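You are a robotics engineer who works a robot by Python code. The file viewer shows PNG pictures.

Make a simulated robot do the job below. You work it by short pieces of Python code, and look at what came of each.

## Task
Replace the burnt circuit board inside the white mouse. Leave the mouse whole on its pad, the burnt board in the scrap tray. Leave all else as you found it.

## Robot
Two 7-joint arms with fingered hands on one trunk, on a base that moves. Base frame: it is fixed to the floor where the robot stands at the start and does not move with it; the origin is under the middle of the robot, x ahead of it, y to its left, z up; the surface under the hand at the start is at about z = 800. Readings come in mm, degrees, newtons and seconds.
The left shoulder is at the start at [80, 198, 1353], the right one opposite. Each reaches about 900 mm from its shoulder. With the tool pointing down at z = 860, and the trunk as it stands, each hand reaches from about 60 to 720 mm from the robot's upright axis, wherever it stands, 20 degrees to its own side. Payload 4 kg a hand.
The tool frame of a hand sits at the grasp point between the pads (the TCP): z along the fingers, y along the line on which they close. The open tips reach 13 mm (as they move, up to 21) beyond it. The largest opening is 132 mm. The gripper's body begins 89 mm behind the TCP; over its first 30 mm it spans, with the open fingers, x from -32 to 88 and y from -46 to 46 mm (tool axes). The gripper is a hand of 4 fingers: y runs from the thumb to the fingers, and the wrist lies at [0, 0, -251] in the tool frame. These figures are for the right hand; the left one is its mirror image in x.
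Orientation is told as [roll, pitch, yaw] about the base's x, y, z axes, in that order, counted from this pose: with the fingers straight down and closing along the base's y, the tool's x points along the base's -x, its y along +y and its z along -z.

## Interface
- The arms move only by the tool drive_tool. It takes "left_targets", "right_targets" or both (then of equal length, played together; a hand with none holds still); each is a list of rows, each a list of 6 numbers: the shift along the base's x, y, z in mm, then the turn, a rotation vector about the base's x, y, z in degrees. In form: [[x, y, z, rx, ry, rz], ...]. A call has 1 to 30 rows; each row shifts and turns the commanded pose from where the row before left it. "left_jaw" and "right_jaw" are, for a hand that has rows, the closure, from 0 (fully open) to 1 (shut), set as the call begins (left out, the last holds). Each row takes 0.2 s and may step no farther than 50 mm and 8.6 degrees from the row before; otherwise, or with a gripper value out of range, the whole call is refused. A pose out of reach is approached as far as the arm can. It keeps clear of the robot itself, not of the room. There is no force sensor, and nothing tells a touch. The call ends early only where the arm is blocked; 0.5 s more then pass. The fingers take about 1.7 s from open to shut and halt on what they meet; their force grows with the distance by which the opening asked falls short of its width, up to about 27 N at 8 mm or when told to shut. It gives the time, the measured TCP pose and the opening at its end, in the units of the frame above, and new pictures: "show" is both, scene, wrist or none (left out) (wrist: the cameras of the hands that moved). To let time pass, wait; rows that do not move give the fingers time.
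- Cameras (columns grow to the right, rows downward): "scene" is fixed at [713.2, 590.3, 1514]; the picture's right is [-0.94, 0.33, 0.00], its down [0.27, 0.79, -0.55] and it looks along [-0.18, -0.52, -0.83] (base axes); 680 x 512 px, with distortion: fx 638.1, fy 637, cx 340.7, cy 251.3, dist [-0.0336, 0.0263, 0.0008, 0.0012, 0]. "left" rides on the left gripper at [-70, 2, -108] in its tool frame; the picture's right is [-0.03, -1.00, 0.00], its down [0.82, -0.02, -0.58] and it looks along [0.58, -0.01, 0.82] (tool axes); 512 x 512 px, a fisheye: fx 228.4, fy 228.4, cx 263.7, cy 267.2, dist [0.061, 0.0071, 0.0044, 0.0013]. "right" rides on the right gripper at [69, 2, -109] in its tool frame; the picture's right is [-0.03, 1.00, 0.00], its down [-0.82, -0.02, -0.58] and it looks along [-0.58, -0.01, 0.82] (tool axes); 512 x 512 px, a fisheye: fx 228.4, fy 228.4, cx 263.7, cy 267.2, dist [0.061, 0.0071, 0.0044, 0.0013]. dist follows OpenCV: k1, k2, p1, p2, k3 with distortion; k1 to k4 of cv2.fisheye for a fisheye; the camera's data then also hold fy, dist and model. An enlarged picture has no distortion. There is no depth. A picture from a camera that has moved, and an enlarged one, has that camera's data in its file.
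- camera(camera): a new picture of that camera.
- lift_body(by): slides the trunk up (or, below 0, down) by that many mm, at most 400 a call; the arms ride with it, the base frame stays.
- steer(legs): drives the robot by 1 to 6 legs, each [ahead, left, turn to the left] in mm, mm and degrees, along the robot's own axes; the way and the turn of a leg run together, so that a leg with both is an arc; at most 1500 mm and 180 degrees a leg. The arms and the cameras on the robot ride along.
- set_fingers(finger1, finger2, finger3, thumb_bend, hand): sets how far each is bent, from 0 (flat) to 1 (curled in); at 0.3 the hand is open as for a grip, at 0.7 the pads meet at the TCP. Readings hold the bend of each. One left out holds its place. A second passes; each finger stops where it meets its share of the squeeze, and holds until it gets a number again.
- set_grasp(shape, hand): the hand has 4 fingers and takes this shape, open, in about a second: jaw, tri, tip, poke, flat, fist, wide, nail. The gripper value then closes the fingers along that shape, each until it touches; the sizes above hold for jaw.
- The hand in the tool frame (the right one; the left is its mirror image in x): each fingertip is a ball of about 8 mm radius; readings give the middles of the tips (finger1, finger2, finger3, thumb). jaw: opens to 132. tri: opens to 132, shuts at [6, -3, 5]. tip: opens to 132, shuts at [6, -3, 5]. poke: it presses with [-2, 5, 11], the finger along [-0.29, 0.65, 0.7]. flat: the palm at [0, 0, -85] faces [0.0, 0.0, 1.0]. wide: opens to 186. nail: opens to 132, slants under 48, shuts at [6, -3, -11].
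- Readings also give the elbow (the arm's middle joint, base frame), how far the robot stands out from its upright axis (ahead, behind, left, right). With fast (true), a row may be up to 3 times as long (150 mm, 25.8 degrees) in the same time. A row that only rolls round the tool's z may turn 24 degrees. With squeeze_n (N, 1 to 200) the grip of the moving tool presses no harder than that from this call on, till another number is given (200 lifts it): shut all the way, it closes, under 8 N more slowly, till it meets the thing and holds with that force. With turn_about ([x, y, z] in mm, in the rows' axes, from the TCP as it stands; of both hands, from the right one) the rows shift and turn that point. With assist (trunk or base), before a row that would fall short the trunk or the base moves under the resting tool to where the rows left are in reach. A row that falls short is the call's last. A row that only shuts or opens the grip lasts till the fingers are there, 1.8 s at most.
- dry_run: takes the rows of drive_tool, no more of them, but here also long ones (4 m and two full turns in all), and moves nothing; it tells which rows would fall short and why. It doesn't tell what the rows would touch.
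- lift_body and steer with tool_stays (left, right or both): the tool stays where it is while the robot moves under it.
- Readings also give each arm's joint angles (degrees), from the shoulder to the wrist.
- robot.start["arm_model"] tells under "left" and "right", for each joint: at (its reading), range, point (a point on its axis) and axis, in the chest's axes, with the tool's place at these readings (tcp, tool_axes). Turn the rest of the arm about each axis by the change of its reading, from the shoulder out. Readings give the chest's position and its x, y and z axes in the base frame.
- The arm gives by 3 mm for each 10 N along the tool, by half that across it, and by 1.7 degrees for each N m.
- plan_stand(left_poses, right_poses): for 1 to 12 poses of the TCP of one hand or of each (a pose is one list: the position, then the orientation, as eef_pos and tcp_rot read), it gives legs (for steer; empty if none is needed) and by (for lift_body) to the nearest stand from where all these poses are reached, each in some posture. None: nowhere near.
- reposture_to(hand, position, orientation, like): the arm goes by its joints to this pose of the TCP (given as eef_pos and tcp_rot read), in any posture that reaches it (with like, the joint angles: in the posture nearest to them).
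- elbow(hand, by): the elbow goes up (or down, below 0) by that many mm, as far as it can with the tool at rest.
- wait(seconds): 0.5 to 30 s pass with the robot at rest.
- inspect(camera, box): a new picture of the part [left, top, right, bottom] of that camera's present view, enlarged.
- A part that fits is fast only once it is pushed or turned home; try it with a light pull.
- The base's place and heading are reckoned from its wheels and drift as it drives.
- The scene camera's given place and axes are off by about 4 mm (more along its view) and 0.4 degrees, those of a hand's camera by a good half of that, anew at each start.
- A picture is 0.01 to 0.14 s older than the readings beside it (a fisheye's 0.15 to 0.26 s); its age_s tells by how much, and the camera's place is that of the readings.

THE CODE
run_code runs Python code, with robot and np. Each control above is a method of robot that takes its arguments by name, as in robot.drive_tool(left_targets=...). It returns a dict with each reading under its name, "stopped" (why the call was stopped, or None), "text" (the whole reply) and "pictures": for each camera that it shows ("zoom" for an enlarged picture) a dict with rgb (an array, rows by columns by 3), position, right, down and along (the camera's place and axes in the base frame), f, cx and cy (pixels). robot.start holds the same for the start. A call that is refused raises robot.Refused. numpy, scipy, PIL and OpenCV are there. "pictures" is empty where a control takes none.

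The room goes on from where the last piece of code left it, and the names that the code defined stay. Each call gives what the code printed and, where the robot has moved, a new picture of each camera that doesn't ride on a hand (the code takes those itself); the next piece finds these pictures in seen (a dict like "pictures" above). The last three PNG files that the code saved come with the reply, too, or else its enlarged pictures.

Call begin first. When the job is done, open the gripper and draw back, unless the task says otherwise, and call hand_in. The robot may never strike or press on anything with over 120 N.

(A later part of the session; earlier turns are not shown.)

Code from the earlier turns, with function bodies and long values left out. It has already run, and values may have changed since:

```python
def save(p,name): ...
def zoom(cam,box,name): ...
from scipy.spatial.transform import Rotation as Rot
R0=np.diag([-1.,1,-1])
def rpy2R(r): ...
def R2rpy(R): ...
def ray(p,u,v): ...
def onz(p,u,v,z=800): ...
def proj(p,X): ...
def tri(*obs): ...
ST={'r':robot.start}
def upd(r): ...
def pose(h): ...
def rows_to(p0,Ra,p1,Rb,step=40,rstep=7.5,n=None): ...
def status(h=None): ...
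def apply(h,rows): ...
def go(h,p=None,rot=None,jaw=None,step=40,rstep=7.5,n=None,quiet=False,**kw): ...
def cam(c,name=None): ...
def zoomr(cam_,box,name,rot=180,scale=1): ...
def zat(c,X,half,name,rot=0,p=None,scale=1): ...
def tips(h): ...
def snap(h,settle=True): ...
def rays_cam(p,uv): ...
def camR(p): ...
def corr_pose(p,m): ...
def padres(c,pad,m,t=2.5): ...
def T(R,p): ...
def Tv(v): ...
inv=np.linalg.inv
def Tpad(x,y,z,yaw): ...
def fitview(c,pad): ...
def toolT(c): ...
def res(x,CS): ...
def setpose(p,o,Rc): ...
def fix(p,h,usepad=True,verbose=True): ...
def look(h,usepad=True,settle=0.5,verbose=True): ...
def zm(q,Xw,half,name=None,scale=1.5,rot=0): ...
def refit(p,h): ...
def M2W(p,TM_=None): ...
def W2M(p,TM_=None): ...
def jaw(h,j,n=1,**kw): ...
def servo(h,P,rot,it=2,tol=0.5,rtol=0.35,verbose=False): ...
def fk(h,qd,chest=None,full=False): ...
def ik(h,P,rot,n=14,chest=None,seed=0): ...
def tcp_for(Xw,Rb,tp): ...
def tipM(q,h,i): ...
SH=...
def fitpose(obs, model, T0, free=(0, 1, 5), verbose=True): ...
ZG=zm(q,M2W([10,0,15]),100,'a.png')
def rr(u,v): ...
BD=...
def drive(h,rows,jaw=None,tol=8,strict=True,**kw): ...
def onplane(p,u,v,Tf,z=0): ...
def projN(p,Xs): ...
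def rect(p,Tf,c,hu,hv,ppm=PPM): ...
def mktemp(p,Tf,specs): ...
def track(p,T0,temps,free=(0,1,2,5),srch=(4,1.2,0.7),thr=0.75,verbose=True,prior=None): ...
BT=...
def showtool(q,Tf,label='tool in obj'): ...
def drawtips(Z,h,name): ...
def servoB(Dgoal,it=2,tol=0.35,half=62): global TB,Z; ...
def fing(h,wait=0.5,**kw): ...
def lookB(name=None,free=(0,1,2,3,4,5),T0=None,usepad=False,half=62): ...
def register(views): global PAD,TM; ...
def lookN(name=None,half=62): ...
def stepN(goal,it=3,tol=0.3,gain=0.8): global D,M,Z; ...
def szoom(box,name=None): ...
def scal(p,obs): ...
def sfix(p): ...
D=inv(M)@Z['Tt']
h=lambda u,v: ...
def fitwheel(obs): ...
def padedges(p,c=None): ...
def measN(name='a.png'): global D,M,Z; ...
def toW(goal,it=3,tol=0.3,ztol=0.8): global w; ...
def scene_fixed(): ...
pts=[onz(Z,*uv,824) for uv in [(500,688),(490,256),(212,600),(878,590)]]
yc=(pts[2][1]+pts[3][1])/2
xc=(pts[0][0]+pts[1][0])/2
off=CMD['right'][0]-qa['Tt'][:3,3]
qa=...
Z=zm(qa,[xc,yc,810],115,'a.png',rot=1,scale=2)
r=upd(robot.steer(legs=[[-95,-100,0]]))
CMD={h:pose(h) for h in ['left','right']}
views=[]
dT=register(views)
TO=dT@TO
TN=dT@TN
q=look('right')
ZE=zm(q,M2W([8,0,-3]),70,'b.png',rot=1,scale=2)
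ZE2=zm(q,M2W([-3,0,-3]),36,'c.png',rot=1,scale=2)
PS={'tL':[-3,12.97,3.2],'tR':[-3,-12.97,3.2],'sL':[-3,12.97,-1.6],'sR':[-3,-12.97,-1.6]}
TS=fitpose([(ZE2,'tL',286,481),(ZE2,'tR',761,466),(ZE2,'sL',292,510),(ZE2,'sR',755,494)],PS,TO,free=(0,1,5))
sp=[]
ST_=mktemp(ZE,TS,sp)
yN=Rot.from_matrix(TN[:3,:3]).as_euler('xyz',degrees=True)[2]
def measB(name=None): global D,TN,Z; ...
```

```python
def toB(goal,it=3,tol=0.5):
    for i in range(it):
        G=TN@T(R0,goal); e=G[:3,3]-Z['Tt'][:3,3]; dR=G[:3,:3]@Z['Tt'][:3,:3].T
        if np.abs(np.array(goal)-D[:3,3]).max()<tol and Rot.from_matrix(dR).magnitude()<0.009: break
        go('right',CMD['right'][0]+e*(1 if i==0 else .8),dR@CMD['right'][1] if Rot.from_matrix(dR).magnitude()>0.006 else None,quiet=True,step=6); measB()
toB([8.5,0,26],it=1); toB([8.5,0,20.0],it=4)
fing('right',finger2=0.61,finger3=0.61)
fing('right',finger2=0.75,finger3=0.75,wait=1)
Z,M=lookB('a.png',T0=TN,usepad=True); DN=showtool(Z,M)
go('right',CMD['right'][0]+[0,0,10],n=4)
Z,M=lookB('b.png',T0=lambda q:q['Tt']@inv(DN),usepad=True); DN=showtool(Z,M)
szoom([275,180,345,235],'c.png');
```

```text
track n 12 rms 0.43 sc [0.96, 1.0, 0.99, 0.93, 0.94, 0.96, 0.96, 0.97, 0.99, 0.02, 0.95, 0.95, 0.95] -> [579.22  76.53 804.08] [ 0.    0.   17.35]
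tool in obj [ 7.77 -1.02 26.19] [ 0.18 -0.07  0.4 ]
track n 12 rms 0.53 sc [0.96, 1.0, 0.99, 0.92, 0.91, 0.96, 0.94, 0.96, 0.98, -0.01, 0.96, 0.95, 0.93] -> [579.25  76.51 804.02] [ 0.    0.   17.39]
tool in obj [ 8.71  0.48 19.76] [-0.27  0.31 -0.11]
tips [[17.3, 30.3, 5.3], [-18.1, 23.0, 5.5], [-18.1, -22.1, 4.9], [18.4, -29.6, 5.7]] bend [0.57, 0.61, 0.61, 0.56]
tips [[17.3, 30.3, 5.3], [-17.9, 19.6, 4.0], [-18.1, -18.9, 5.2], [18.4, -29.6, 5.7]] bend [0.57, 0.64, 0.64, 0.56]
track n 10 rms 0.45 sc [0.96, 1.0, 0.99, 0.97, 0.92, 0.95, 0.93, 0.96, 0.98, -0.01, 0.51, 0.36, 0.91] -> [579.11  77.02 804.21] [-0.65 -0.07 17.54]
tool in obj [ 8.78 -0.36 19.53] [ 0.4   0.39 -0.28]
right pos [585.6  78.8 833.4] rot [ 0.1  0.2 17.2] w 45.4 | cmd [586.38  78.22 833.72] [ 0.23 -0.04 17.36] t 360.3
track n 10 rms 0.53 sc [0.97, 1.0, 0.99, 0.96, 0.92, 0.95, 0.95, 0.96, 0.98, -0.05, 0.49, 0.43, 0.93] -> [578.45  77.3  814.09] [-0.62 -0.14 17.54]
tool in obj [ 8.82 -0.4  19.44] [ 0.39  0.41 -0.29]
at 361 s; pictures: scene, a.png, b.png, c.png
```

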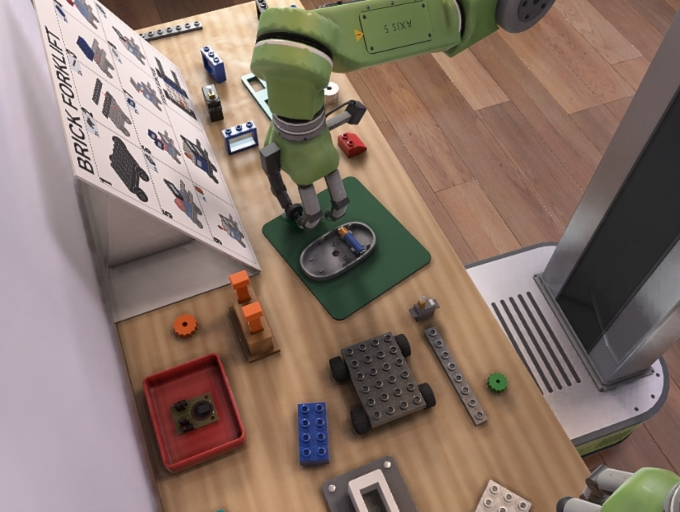

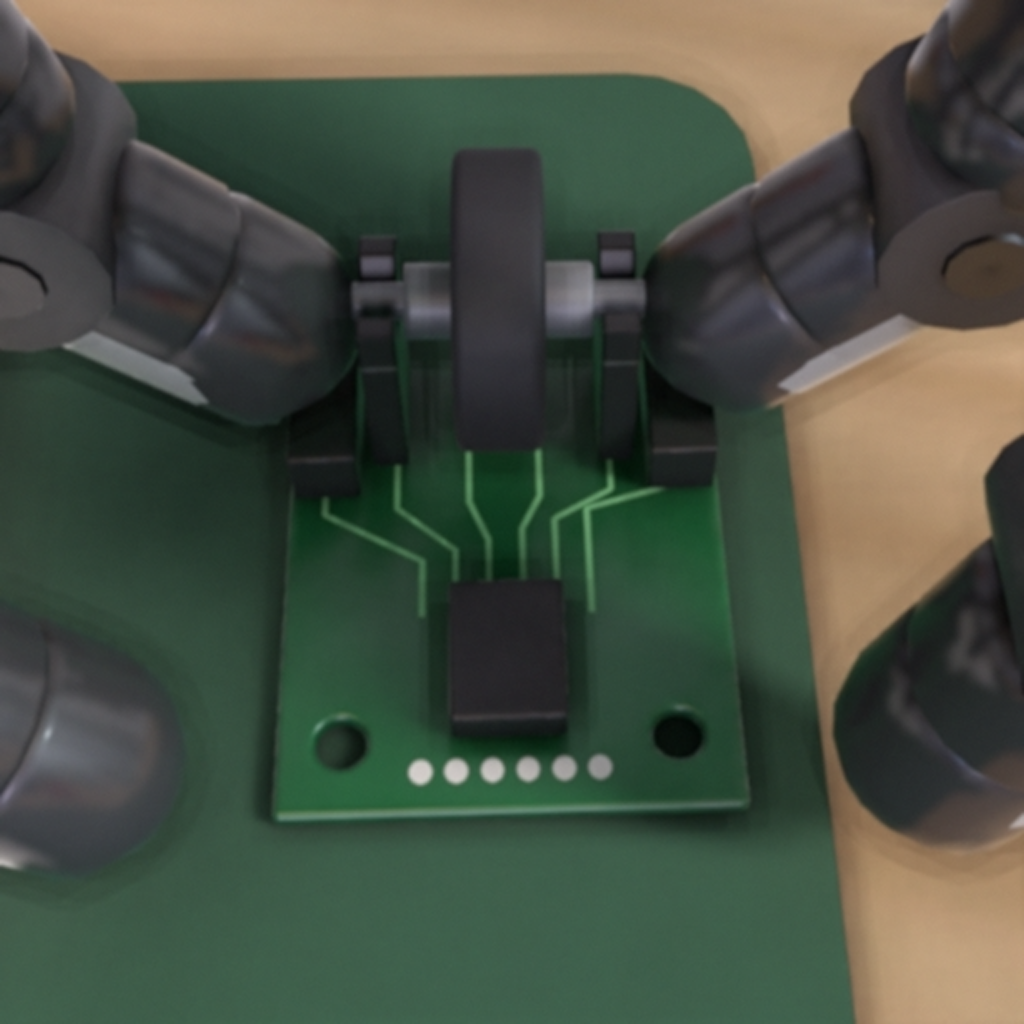

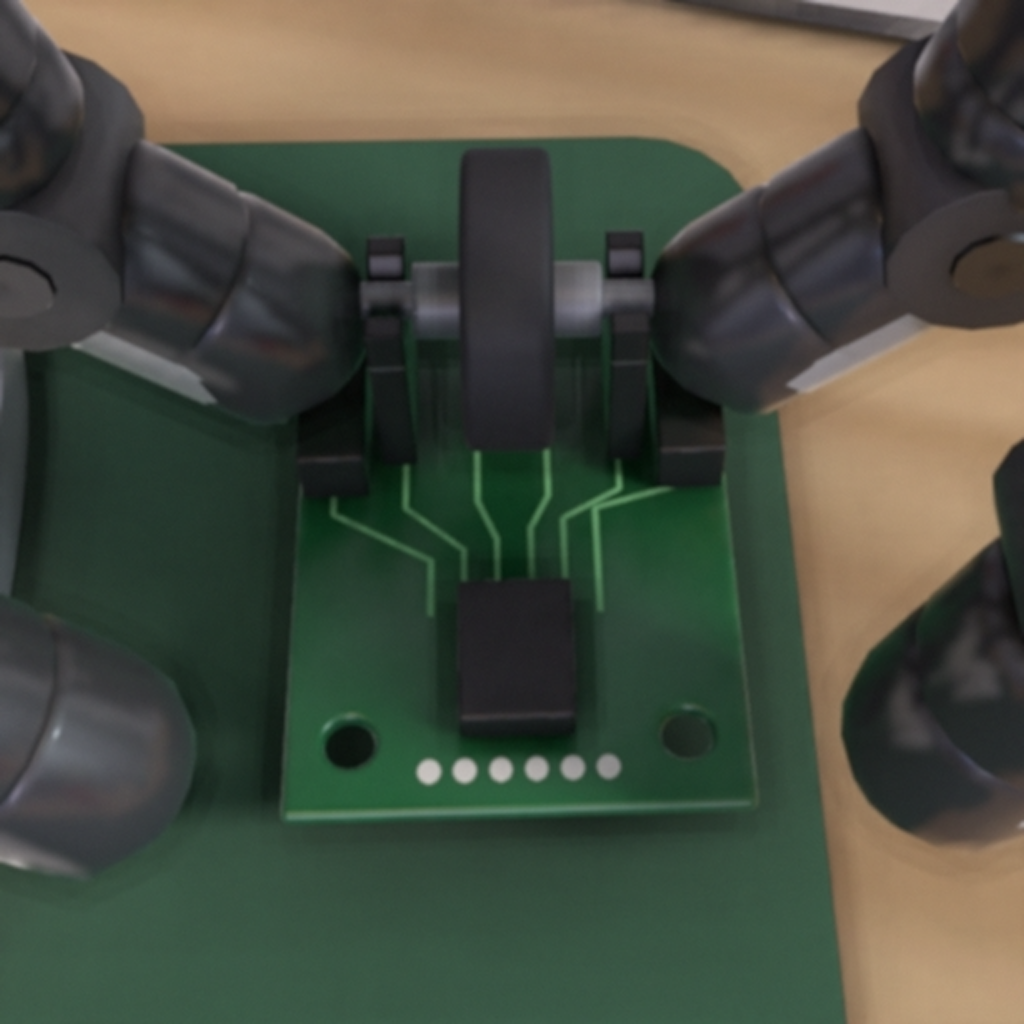

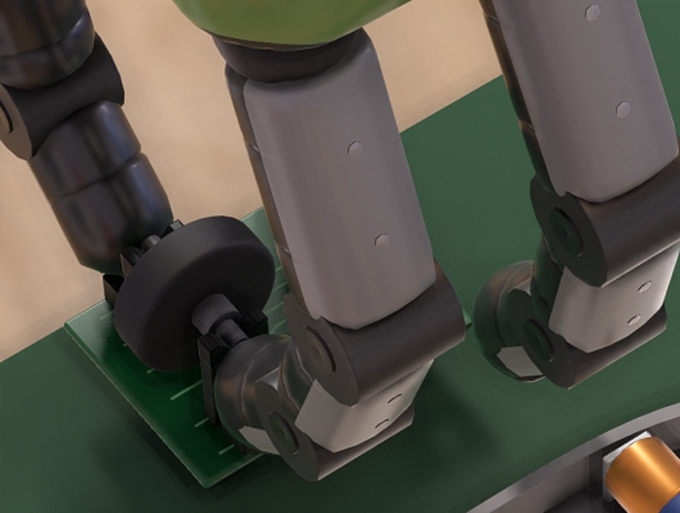

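```python
go('right',CMD['right'][0]+[0,0,22],step=6)
G=TS@Tv([0,0,26,0,0,0])@DN; yS=Rot.from_matrix(TS[:3,:3]).as_euler('xyz',degrees=True)[2]
go('right',G[:3,3],[0,0,yS-0.2],step=12)
go('right',CMD['right'][0]+[0,0,-13],step=5)
def measI(name=None):
    global Z,TS,DN,E,M
    q=look('right',verbose=False); Z=zm(q,M2W([2,0,5],TS),80,name,rot=1,scale=2)
    TS=track(Z,TS,ST_,free=(0,1,2,5),srch=(2,0.8,0.6),thr=0.85,prior=[2,2,.5,1,1,1],verbose=VB)
    M=track(Z,Z['Tt']@inv(DN),BT,free=(0,1,2,3,4,5),srch=(2,0.8,0.6),thr=0.85,prior=[1,1,1,1.5,1.5,1],verbose=VB); DN=inv(M)@Z['Tt']
    E=inv(TS)@M; hL=(E@np.r_[BD['hL'],1])[:3]-BD['hL']; hR=(E@np.r_[BD['hR'],1])[:3]-BD['hR']
    print('holes off L',hL,'R',hR,'rot',Rot.from_matrix(E[:3,:3]).as_euler('xyz',degrees=True),'| seat',TS[:3,3],'tool in board',DN[:3,3]); return (hL+hR)/2
VB=True
e=measI('a.png')
```

```text
right pos [586.4  79.9 857. ] rot [ 0.   0.1 17.3] w 45.4 | cmd [586.38  78.22 855.72] [ 0.23 -0.04 17.36] t 362.0
right pos [574.6 152.9 855.3] rot [ 0.   0.3 17.2] w 45.4 | cmd [574.84 151.95 855.56] [ 0.    0.   17.13] t 363.9
right pos [575.8 152.9 842.1] rot [ 0.   0.2 17.3] w 45.4 | cmd [574.84 151.95 842.56] [ 0.    0.   17.13] t 365.0
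track n 10 rms 0.78 sc [0.96, 0.92, 0.98, 0.99, 0.7, 0.92, 0.98, 0.99, 0.98, 0.97, 0.98] -> [566.23 149.78 809.87] [ 0.    0.   17.43]
track n 10 rms 0.71 sc [0.95, 0.99, 0.99, 0.95, 0.93, 0.89, 0.85, 0.93, 0.96, -0.01, 0.42, 0.22, 0.92] -> [567.3  150.28 822.18] [-0.78 -0.65 17.61]
holes off L [ 1.13  0.14 12.1 ] R [ 1.21  0.14 12.46] rot [-0.78 -0.65  0.18] | seat [566.23 149.78 809.87] tool in board [ 8.89 -0.45 19.52]
at 365 s; pictures: scene, a.png
```

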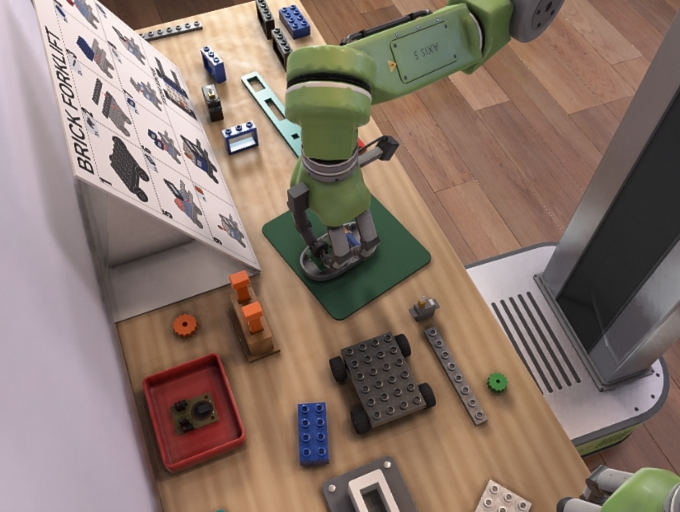

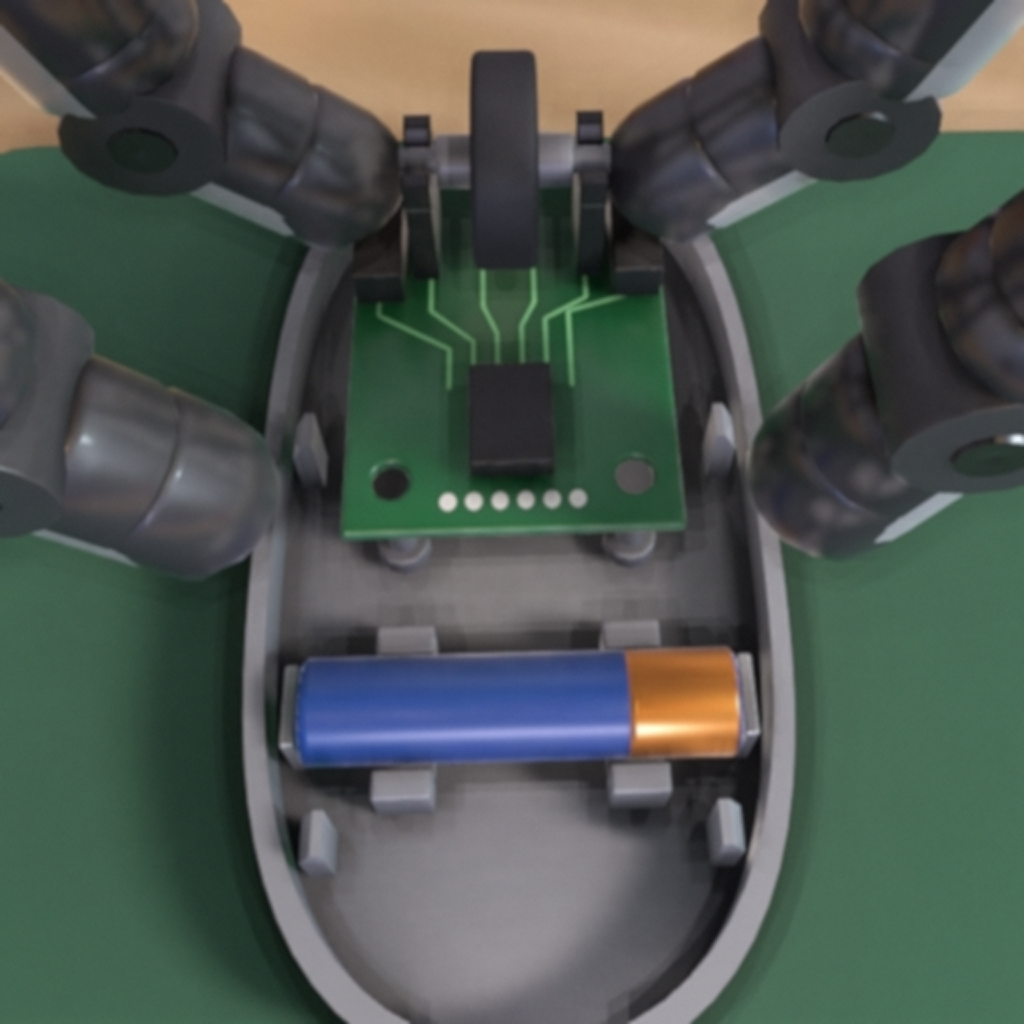

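```python
VB=False
def toI(z,it=3,tol=0.35):
    global e
    for i in range(it):
        d=np.array([0,0,z])-e
        if np.abs(d[:2]).max()<tol and abs(d[2])<0.8: break
        go('right',CMD['right'][0]+TS[:3,:3]@d*(1 if i==0 else .8),n=max(2,int(abs(d[2])/1.5)),quiet=True); e=measI('a.png')
toI(6.0,it=4)
Zc=zm(look('right',verbose=False),M2W([0,0,3],TS),40,'b.png',rot=1,scale=2)
```

```text
holes off L [0.15 0.86 6.13] R [0.23 0.86 6.46] rot [-0.75 -0.72  0.19] | seat [566.17 149.89 809.76] tool in board [ 8.92 -0.43 19.49]
holes off L [ 0.13 -0.14  6.39] R [ 0.2  -0.14  6.75] rot [-0.8  -0.67  0.16] | seat [566.15 149.84 809.77] tool in board [ 8.85 -0.42 19.57]
at 369 s; pictures: scene, a.png, b.png
```

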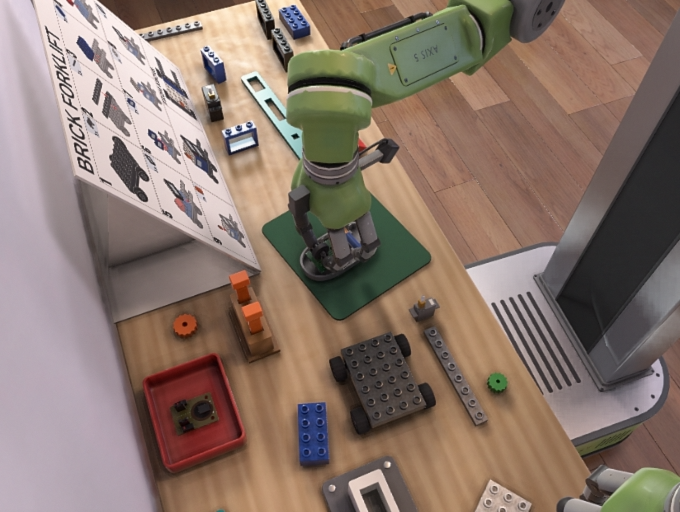

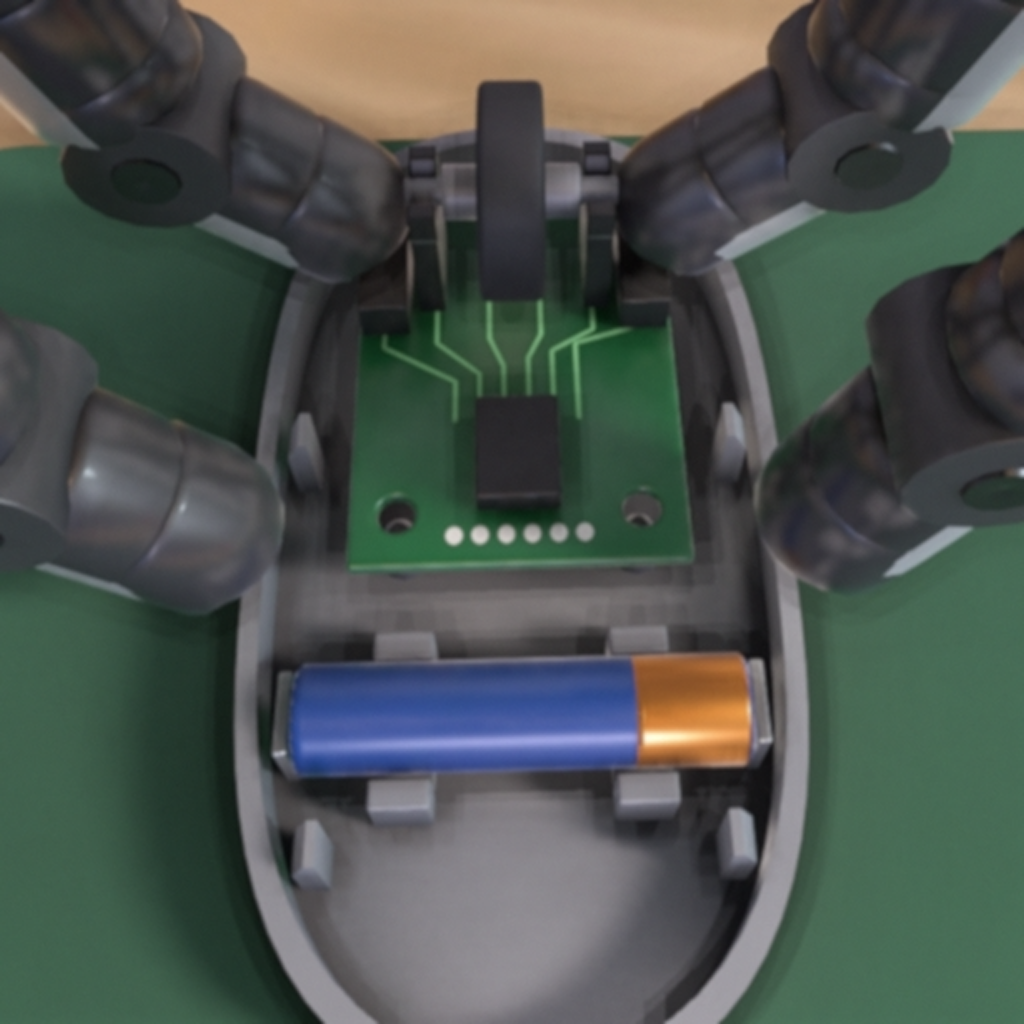

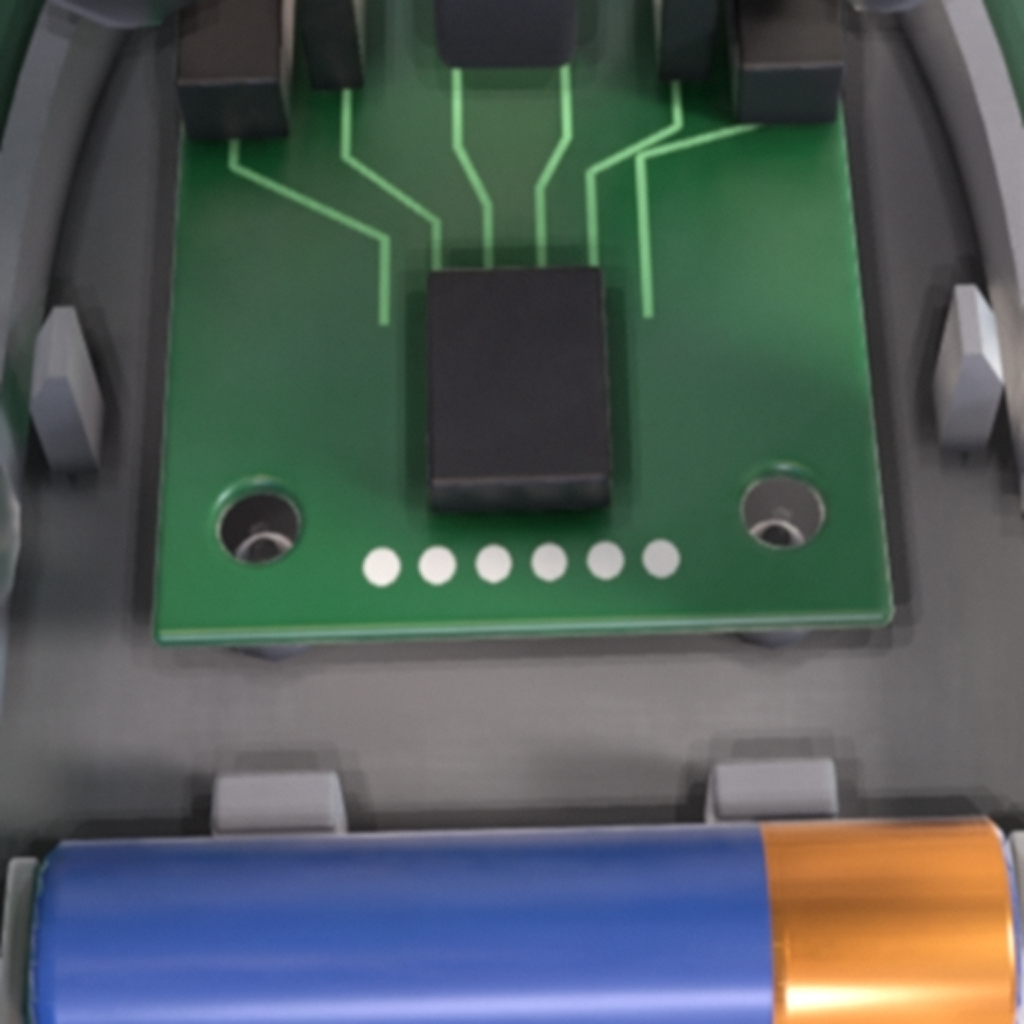

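```python
toI(3.3,it=1); toI(1.2,it=1)
Zc=zm(look('right',verbose=False),M2W([0,0,3],TS),40,'b.png',rot=1,scale=2)
go('right',CMD['right'][0]+TS[:3,:3]@(np.array([0,0,-0.8])-e),n=2,quiet=True); e=measI('a.png'); status('right')
Zc=zm(look('right',verbose=False),M2W([0,0,3],TS),40,'c.png',rot=1,scale=2)
```

```text
holes off L [-0.16 -0.76  3.41] R [-0.09 -0.76  3.76] rot [-0.78 -0.65  0.16] | seat [566.21 149.77 809.77] tool in board [ 8.88 -0.45 19.56]
holes off L [-0.07 -0.5   1.91] R [-0.04 -0.49  2.23] rot [-0.71 -0.01  0.05] | seat [565.8  149.76 809.68] tool in board [ 8.62 -0.44 19.49]
holes off L [ 0.75  0.27 -0.43] R [ 0.71  0.27 -0.06] rot [-0.81 -0.52 -0.09] | seat [565.72 149.95 809.63] tool in board [ 8.87 -0.44 19.27]
right pos [573.8 152.8 829.9] rot [-0.1  0.1 17.3] w 45.4 | cmd [573.42 152.1  827.52] [ 0.    0.   17.13] t 372.6
at 373 s; pictures: scene, b.png, a.png, c.png
```

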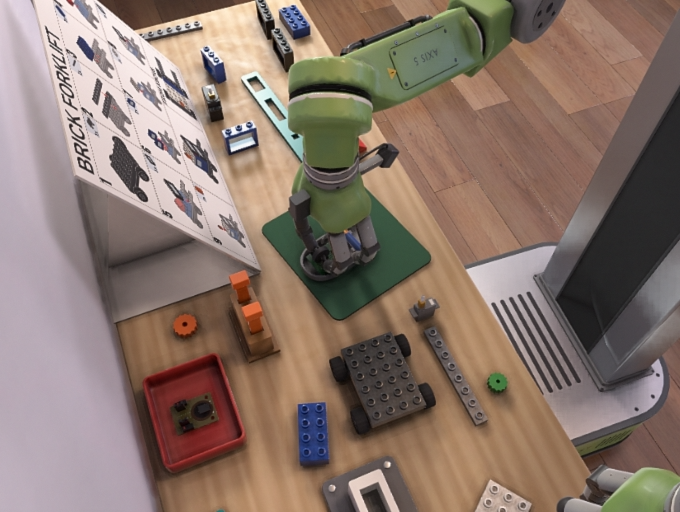

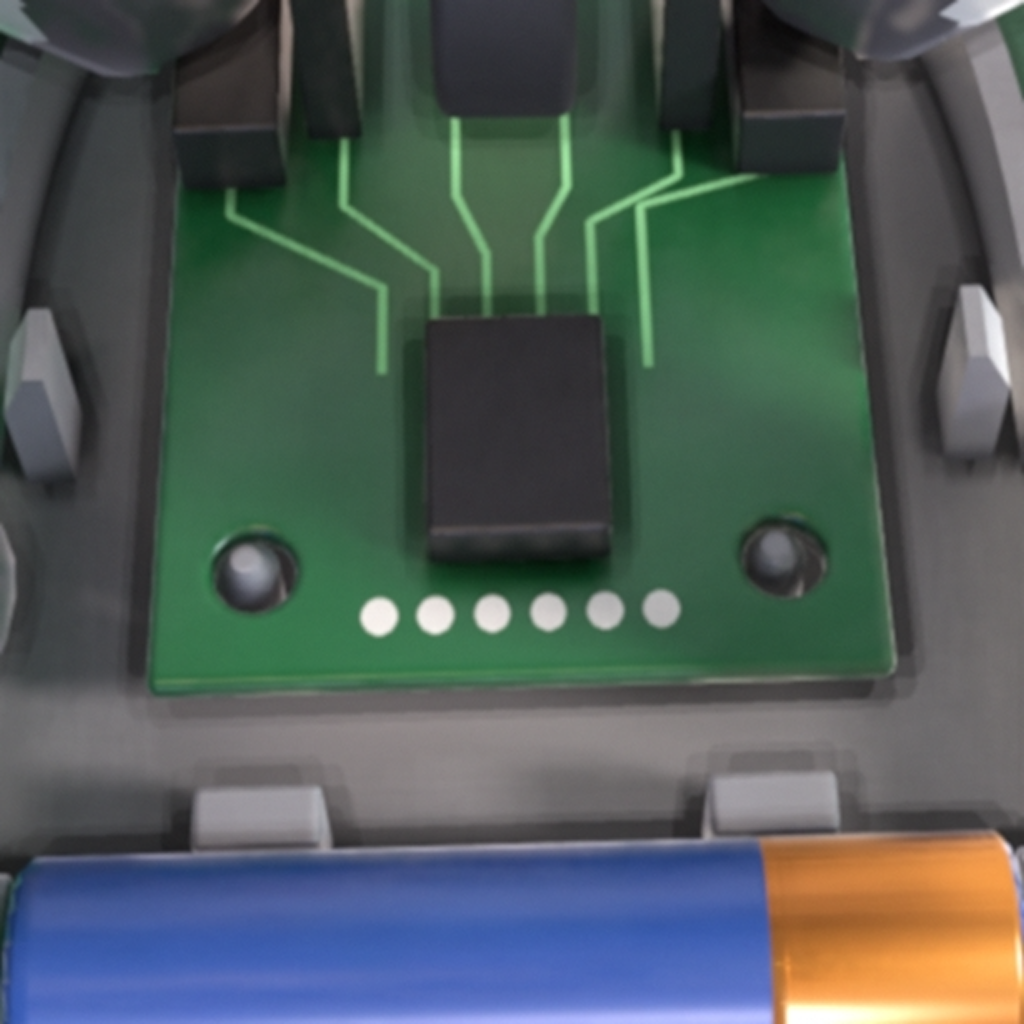

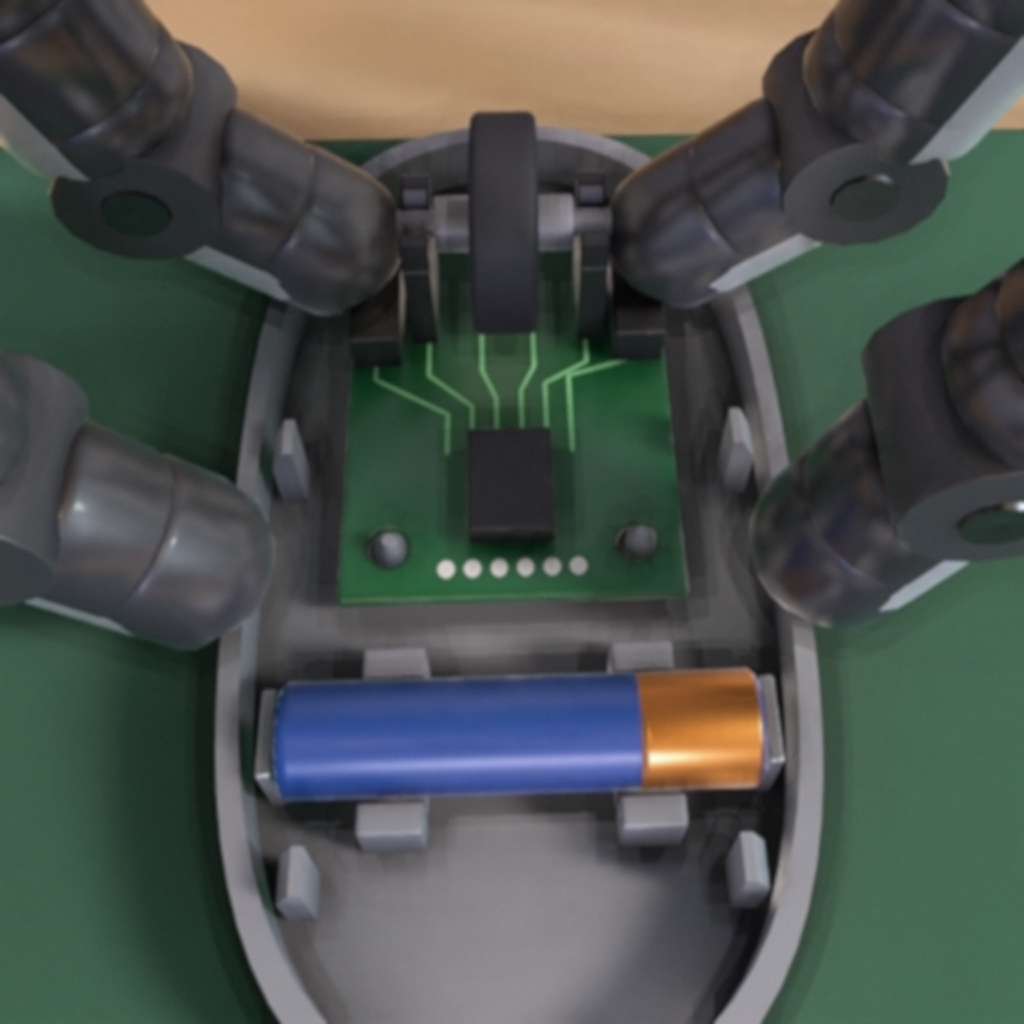

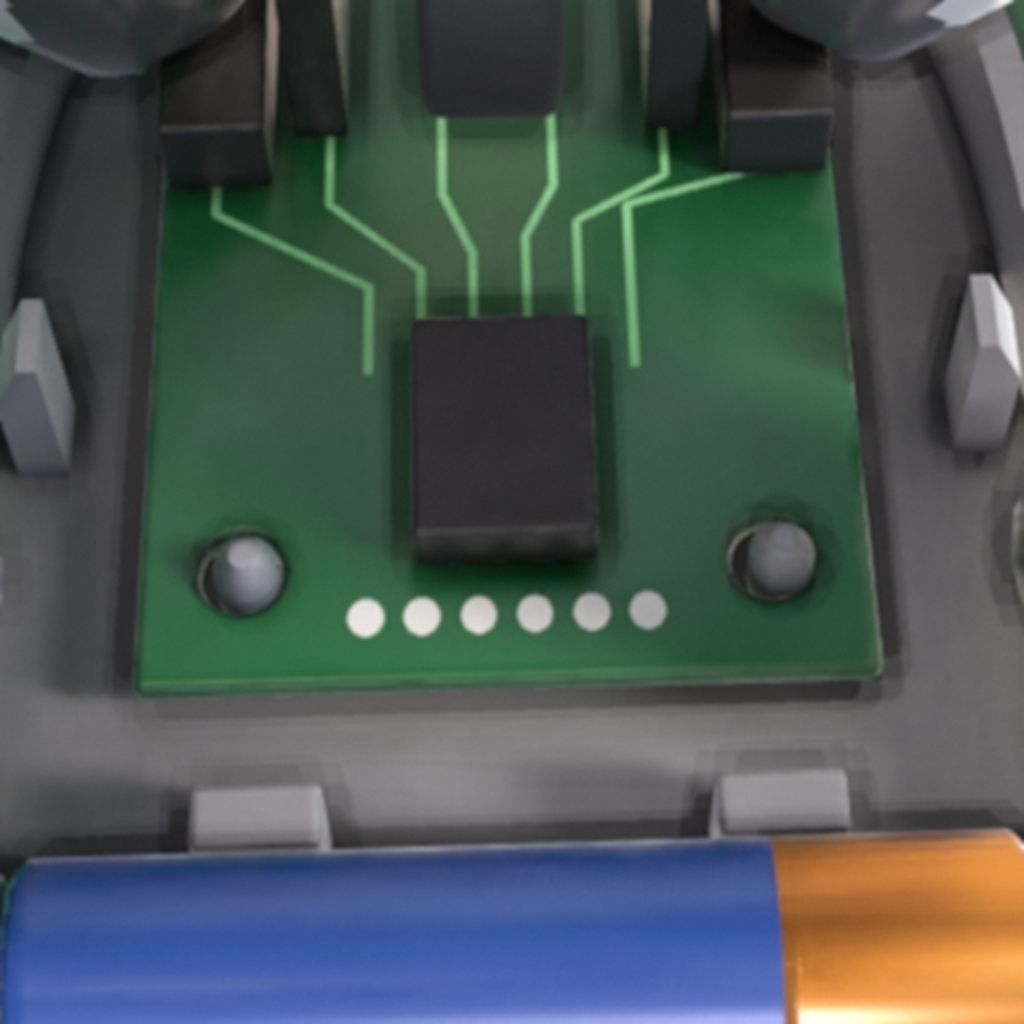

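```python
go('right',CMD['right'][0]+[0,0,1.0],n=1,quiet=True)
fing('right',finger2=0.61,finger3=0.61)
fing('right',finger2=0.57,finger3=0.57,wait=0)
go('right',CMD['right'][0]+[0,0,15],step=5)
q=look('right'); Z=zm(q,M2W([15,0,5],TS),60,'a.png',rot=1,scale=2); M=track(Z,TS,BT,free=(0,1,2,5),srch=(2,0.8,0.6),thr=0.85); track(Z,TS,BT,free=(0,1,2,3,4,5),srch=(2,0.8,0.6),thr=0.85)
go('right',CMD['right'][0]+[0,0,25],step=10)
go('right',M2W([15,-10,55]),[0,-15,80],step=20)
q=look('right'); Z=zm(q,M2W([18,0,3]),50,'b.png',rot=1,scale=2); track(Z,M,BT,free=(0,1,2,5),srch=(2,0.8,0.6),thr=0.85)
szoom([285,205,395,290],'c.png');
```

```text
tips [[17.3, 30.3, 5.3], [-18.5, 23.3, 5.0], [-18.2, -23.1, 6.0], [18.4, -29.6, 5.7]] bend [0.57, 0.61, 0.61, 0.56]
tips [[17.3, 30.3, 5.3], [-18.1, 30.9, 4.5], [-18.9, -32.7, 5.5], [18.4, -29.6, 5.7]] bend [0.57, 0.56, 0.55, 0.56]
right pos [573.7 153.9 842.1] rot [ 0.   0.2 17.3] w 45.4 | cmd [573.42 152.1  843.52] [ 0.    0.   17.13] t 377.1
padfit n 199 m [ 0.85 -0.44 -0.19 -0.19 -0.23 -0.22] sd 0.14
right tcp seen [574.18 153.75 842.73] [-0.23  0.   17.39]
track n 12 rms 0.26 sc [0.99, 1.0, 1.0, 0.96, 0.94, 0.94, 0.96, 0.98, 0.99, 0.06, 0.97, 0.97, 0.98] -> [566.17 150.03 810.01] [ 0.    0.   17.69]
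track n 12 rms 0.2 sc [0.99, 1.0, 1.0, 0.96, 0.94, 0.94, 0.95, 0.98, 0.99, 0.06, 0.97, 0.97, 0.98] -> [566.28 150.07 809.71] [-0.22 -0.39 17.65]
right pos [575.4 154.4 869.7] rot [-0.1  0.1 17.3] w 45.4 | cmd [573.42 152.1  868.52] [ 0.    0.   17.13] t 378.4
right pos [585.3 145.9 867.5] rot [ -0.1 -14.8  80.1] w 45.4 | cmd [583.8  145.31 868.  ] [  0. -15.  80.] t 380.6
padfit n 202 m [-0.56 -0.6   0.83  0.08 -0.17 -0.2 ] sd 0.09
right tcp seen [584.92 145.96 867.83] [ -0.14 -14.62  79.92]
track n 11 rms 0.11 sc [1.0, 1.0, 1.0, 0.99, 0.87, 0.97, 0.98, 0.99, 0.94, 0.01, -0.24, 0.96, 0.98] -> [566.33 150.08 809.83] [ 0.    0.   17.65]
at 381 s; pictures: scene, a.png, b.png, c.png
```

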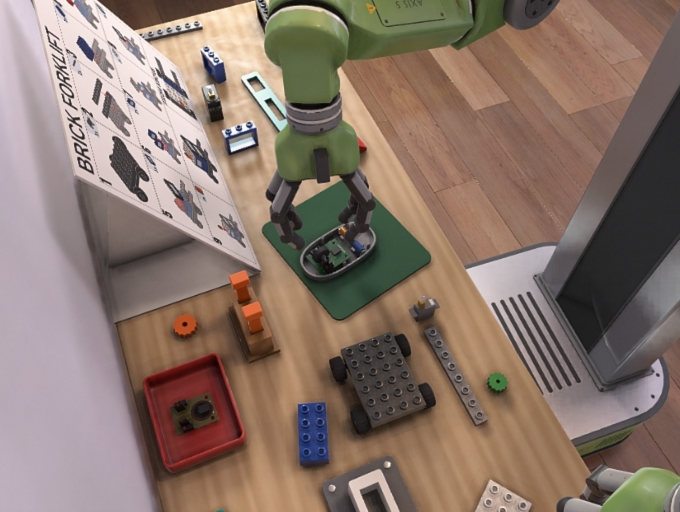

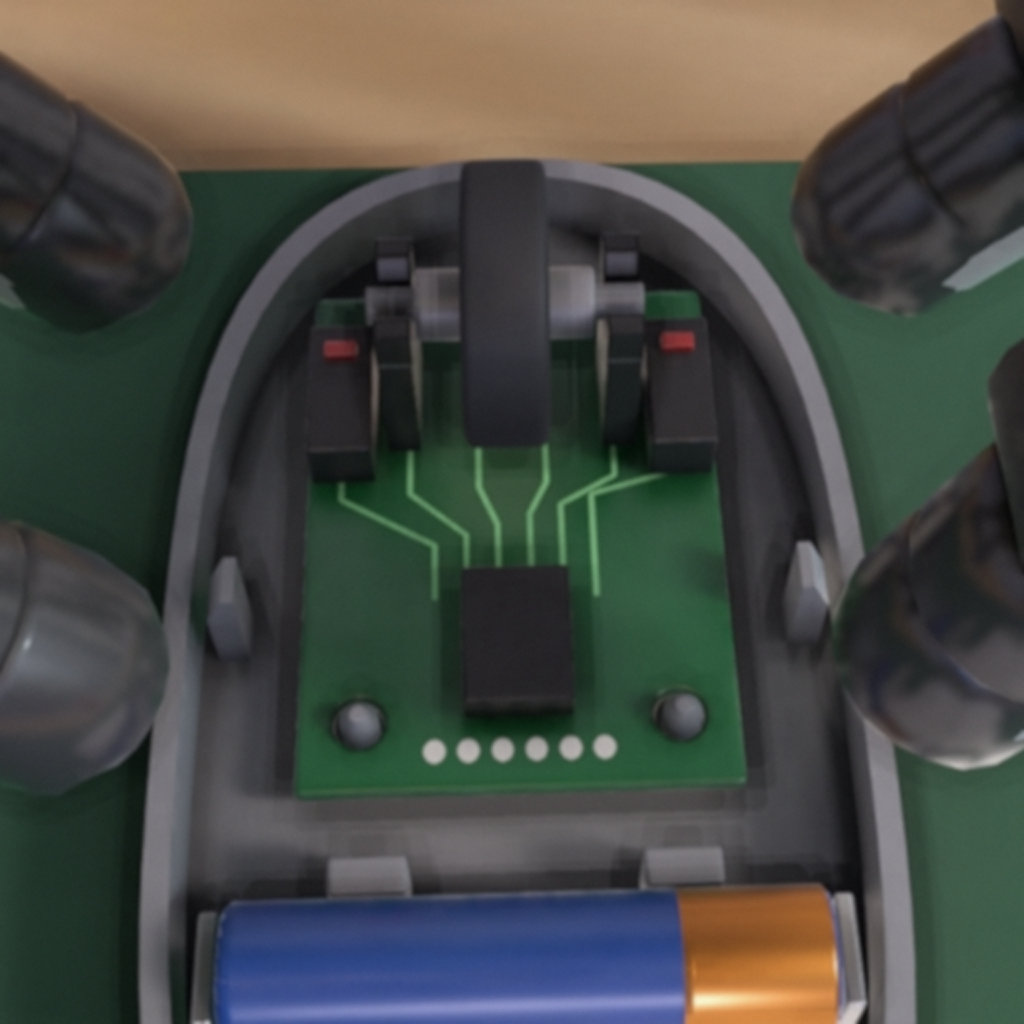

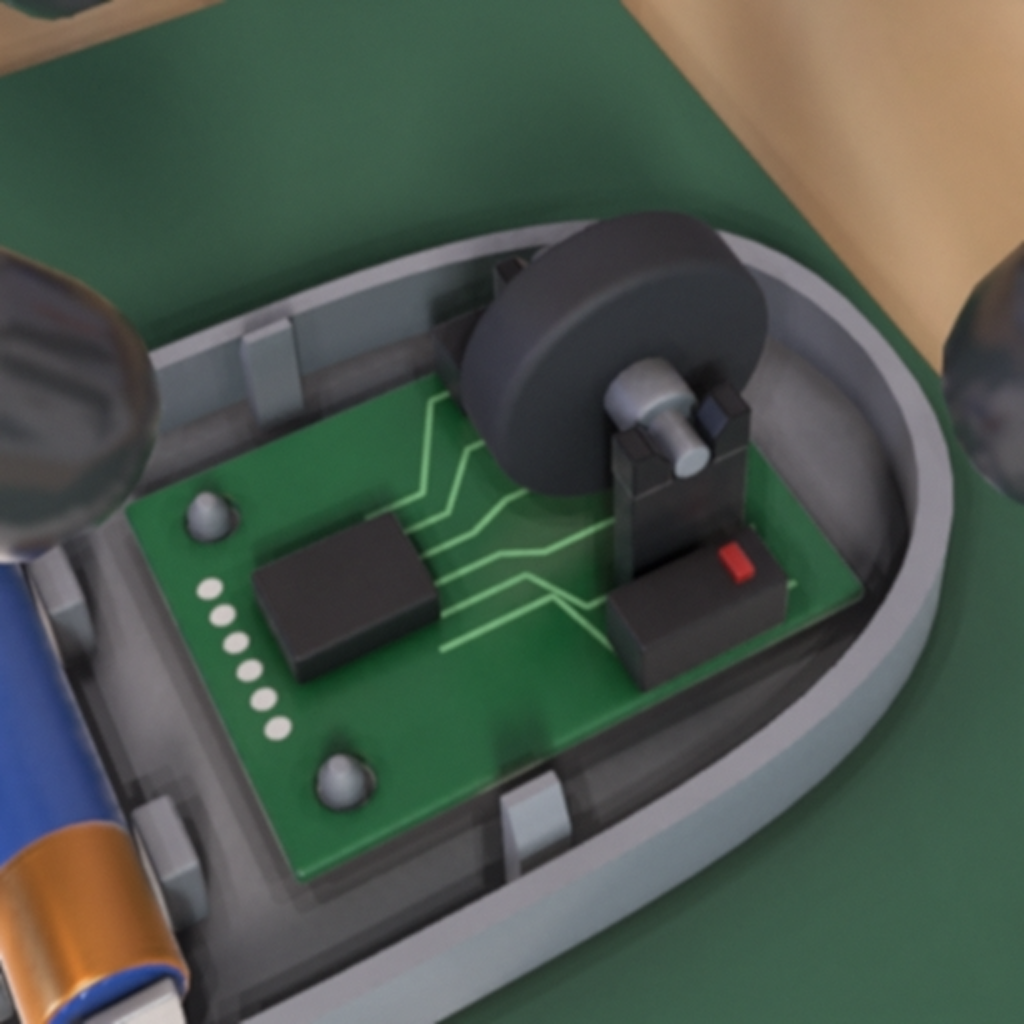

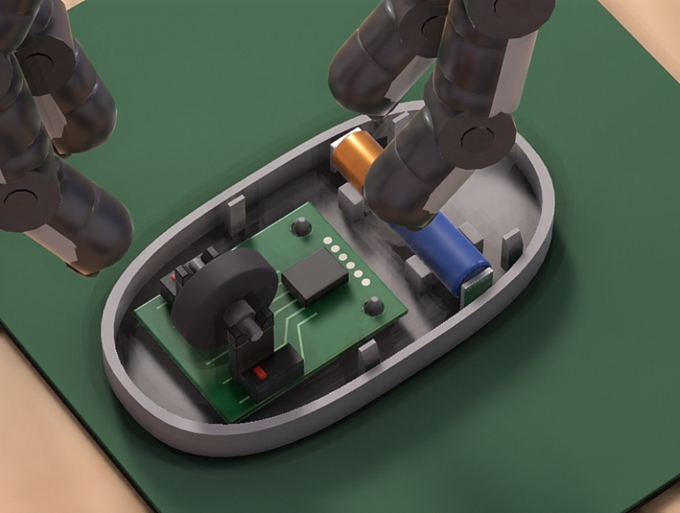

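```python
go('right',M2W([15,0,55]),[0,0,17.3],step=20,jaw=0.0)
q=look('right'); Z=zm(q,M2W([0,0,3],TS),85,None,rot=1,scale=2); TS=track(Z,TS,ST_,free=(0,1,2,5),srch=(2,0.8,0.6),thr=0.85,prior=[2,2,.3,1,1,1])
yS=Rot.from_matrix(TS[:3,:3]).as_euler('xyz',degrees=True)[2]
TMt=Tpad(TS[0,3],TS[1,3],813,yS)
go('right',M2W([-45,0,60],TMt),[0,-45,yS],step=20)
go('right',M2W([-62,0,32],TMt),[0,-45,yS],step=15)
qr=look('right'); zm(qr,M2W([-10,0,10],TMt),80,'a.png',rot=1)
# shell tracker from the picture taken as it was gripped
TMg=fitpose([(ZG,'T',383,461),(ZG,'rl',355,404),(ZG,'rr',412,406),(ZG,'fl',358,232),(ZG,'fr',420,234)],SH,Tpad(563.65,153.3,813,18.1)); showtool(ZG,TMg)
go('left',[520,400,950],[0,0,17.5],step=30)
ql=look('left'); ZS=zm(ql,ql['Tt'][:3,3],100,'b.png'); save(ZG,'c.png')
```

```text
right pos [582.1 156.4 867.1] rot [-0.2  0.3 17. ] w 131.1 | cmd [580.8  154.85 868.  ] [ 0.  -0.  17.3] t 383.2
padfit n 243 m [-0.41 -0.59 -0.55 -0.4   0.04 -0.14] sd 0.2
right tcp seen [581.76 155.43 867.59] [-0.08 -0.2  17.14]
track n 10 rms 0.27 sc [0.98, 0.97, 0.99, 0.99, 0.85, 0.97, 0.99, 0.99, 0.99, 0.99, 0.99] -> [566.02 149.54 810.04] [ 0.    0.   17.55]
right pos [525.2 137.6 871.9] rot [ -0.1 -44.8  17.4] w 131.1 | cmd [523.11 135.96 873.  ] [  0.   -45.    17.55] t 386.3
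right pos [507.9 132.  842.8] rot [ -0.1 -44.7  17.4] w 131.1 | cmd [506.91 130.84 845.  ] [  0.   -45.    17.55] t 387.8
padfit n 165 m [ 2.84 -0.95  1.37 -0.07 -0.33 -0.18] sd 0.36
right tcp seen [508.67 132.96 842.49] [ -0.52 -44.78  17.4 ]
fit [563.37 153.23 813.  ] [ 0.    0.   18.02] res [-0.8  1.  -0.1  3.1  0.8  2.7 -0.4 -2.6  0.4 -2.7]
tool in obj [13.52 -0.51 11.94] [ 0.23 -0.43 -0.11]
left pos [522.  401.2 951.1] rot [ 0.3  0.  17.3] w 47.8 | cmd [520. 400. 950.] [ 0.   0.  17.5] t 390.2
padfit n 70 m [ 2.22 -1.02 -0.43 -0.06 -0.13 -0.17] sd 0.33
left tcp seen [522.13 400.53 950.17] [ 0.36 -0.01 17.32]
at 391 s; pictures: scene, a.png, b.png, c.png
```

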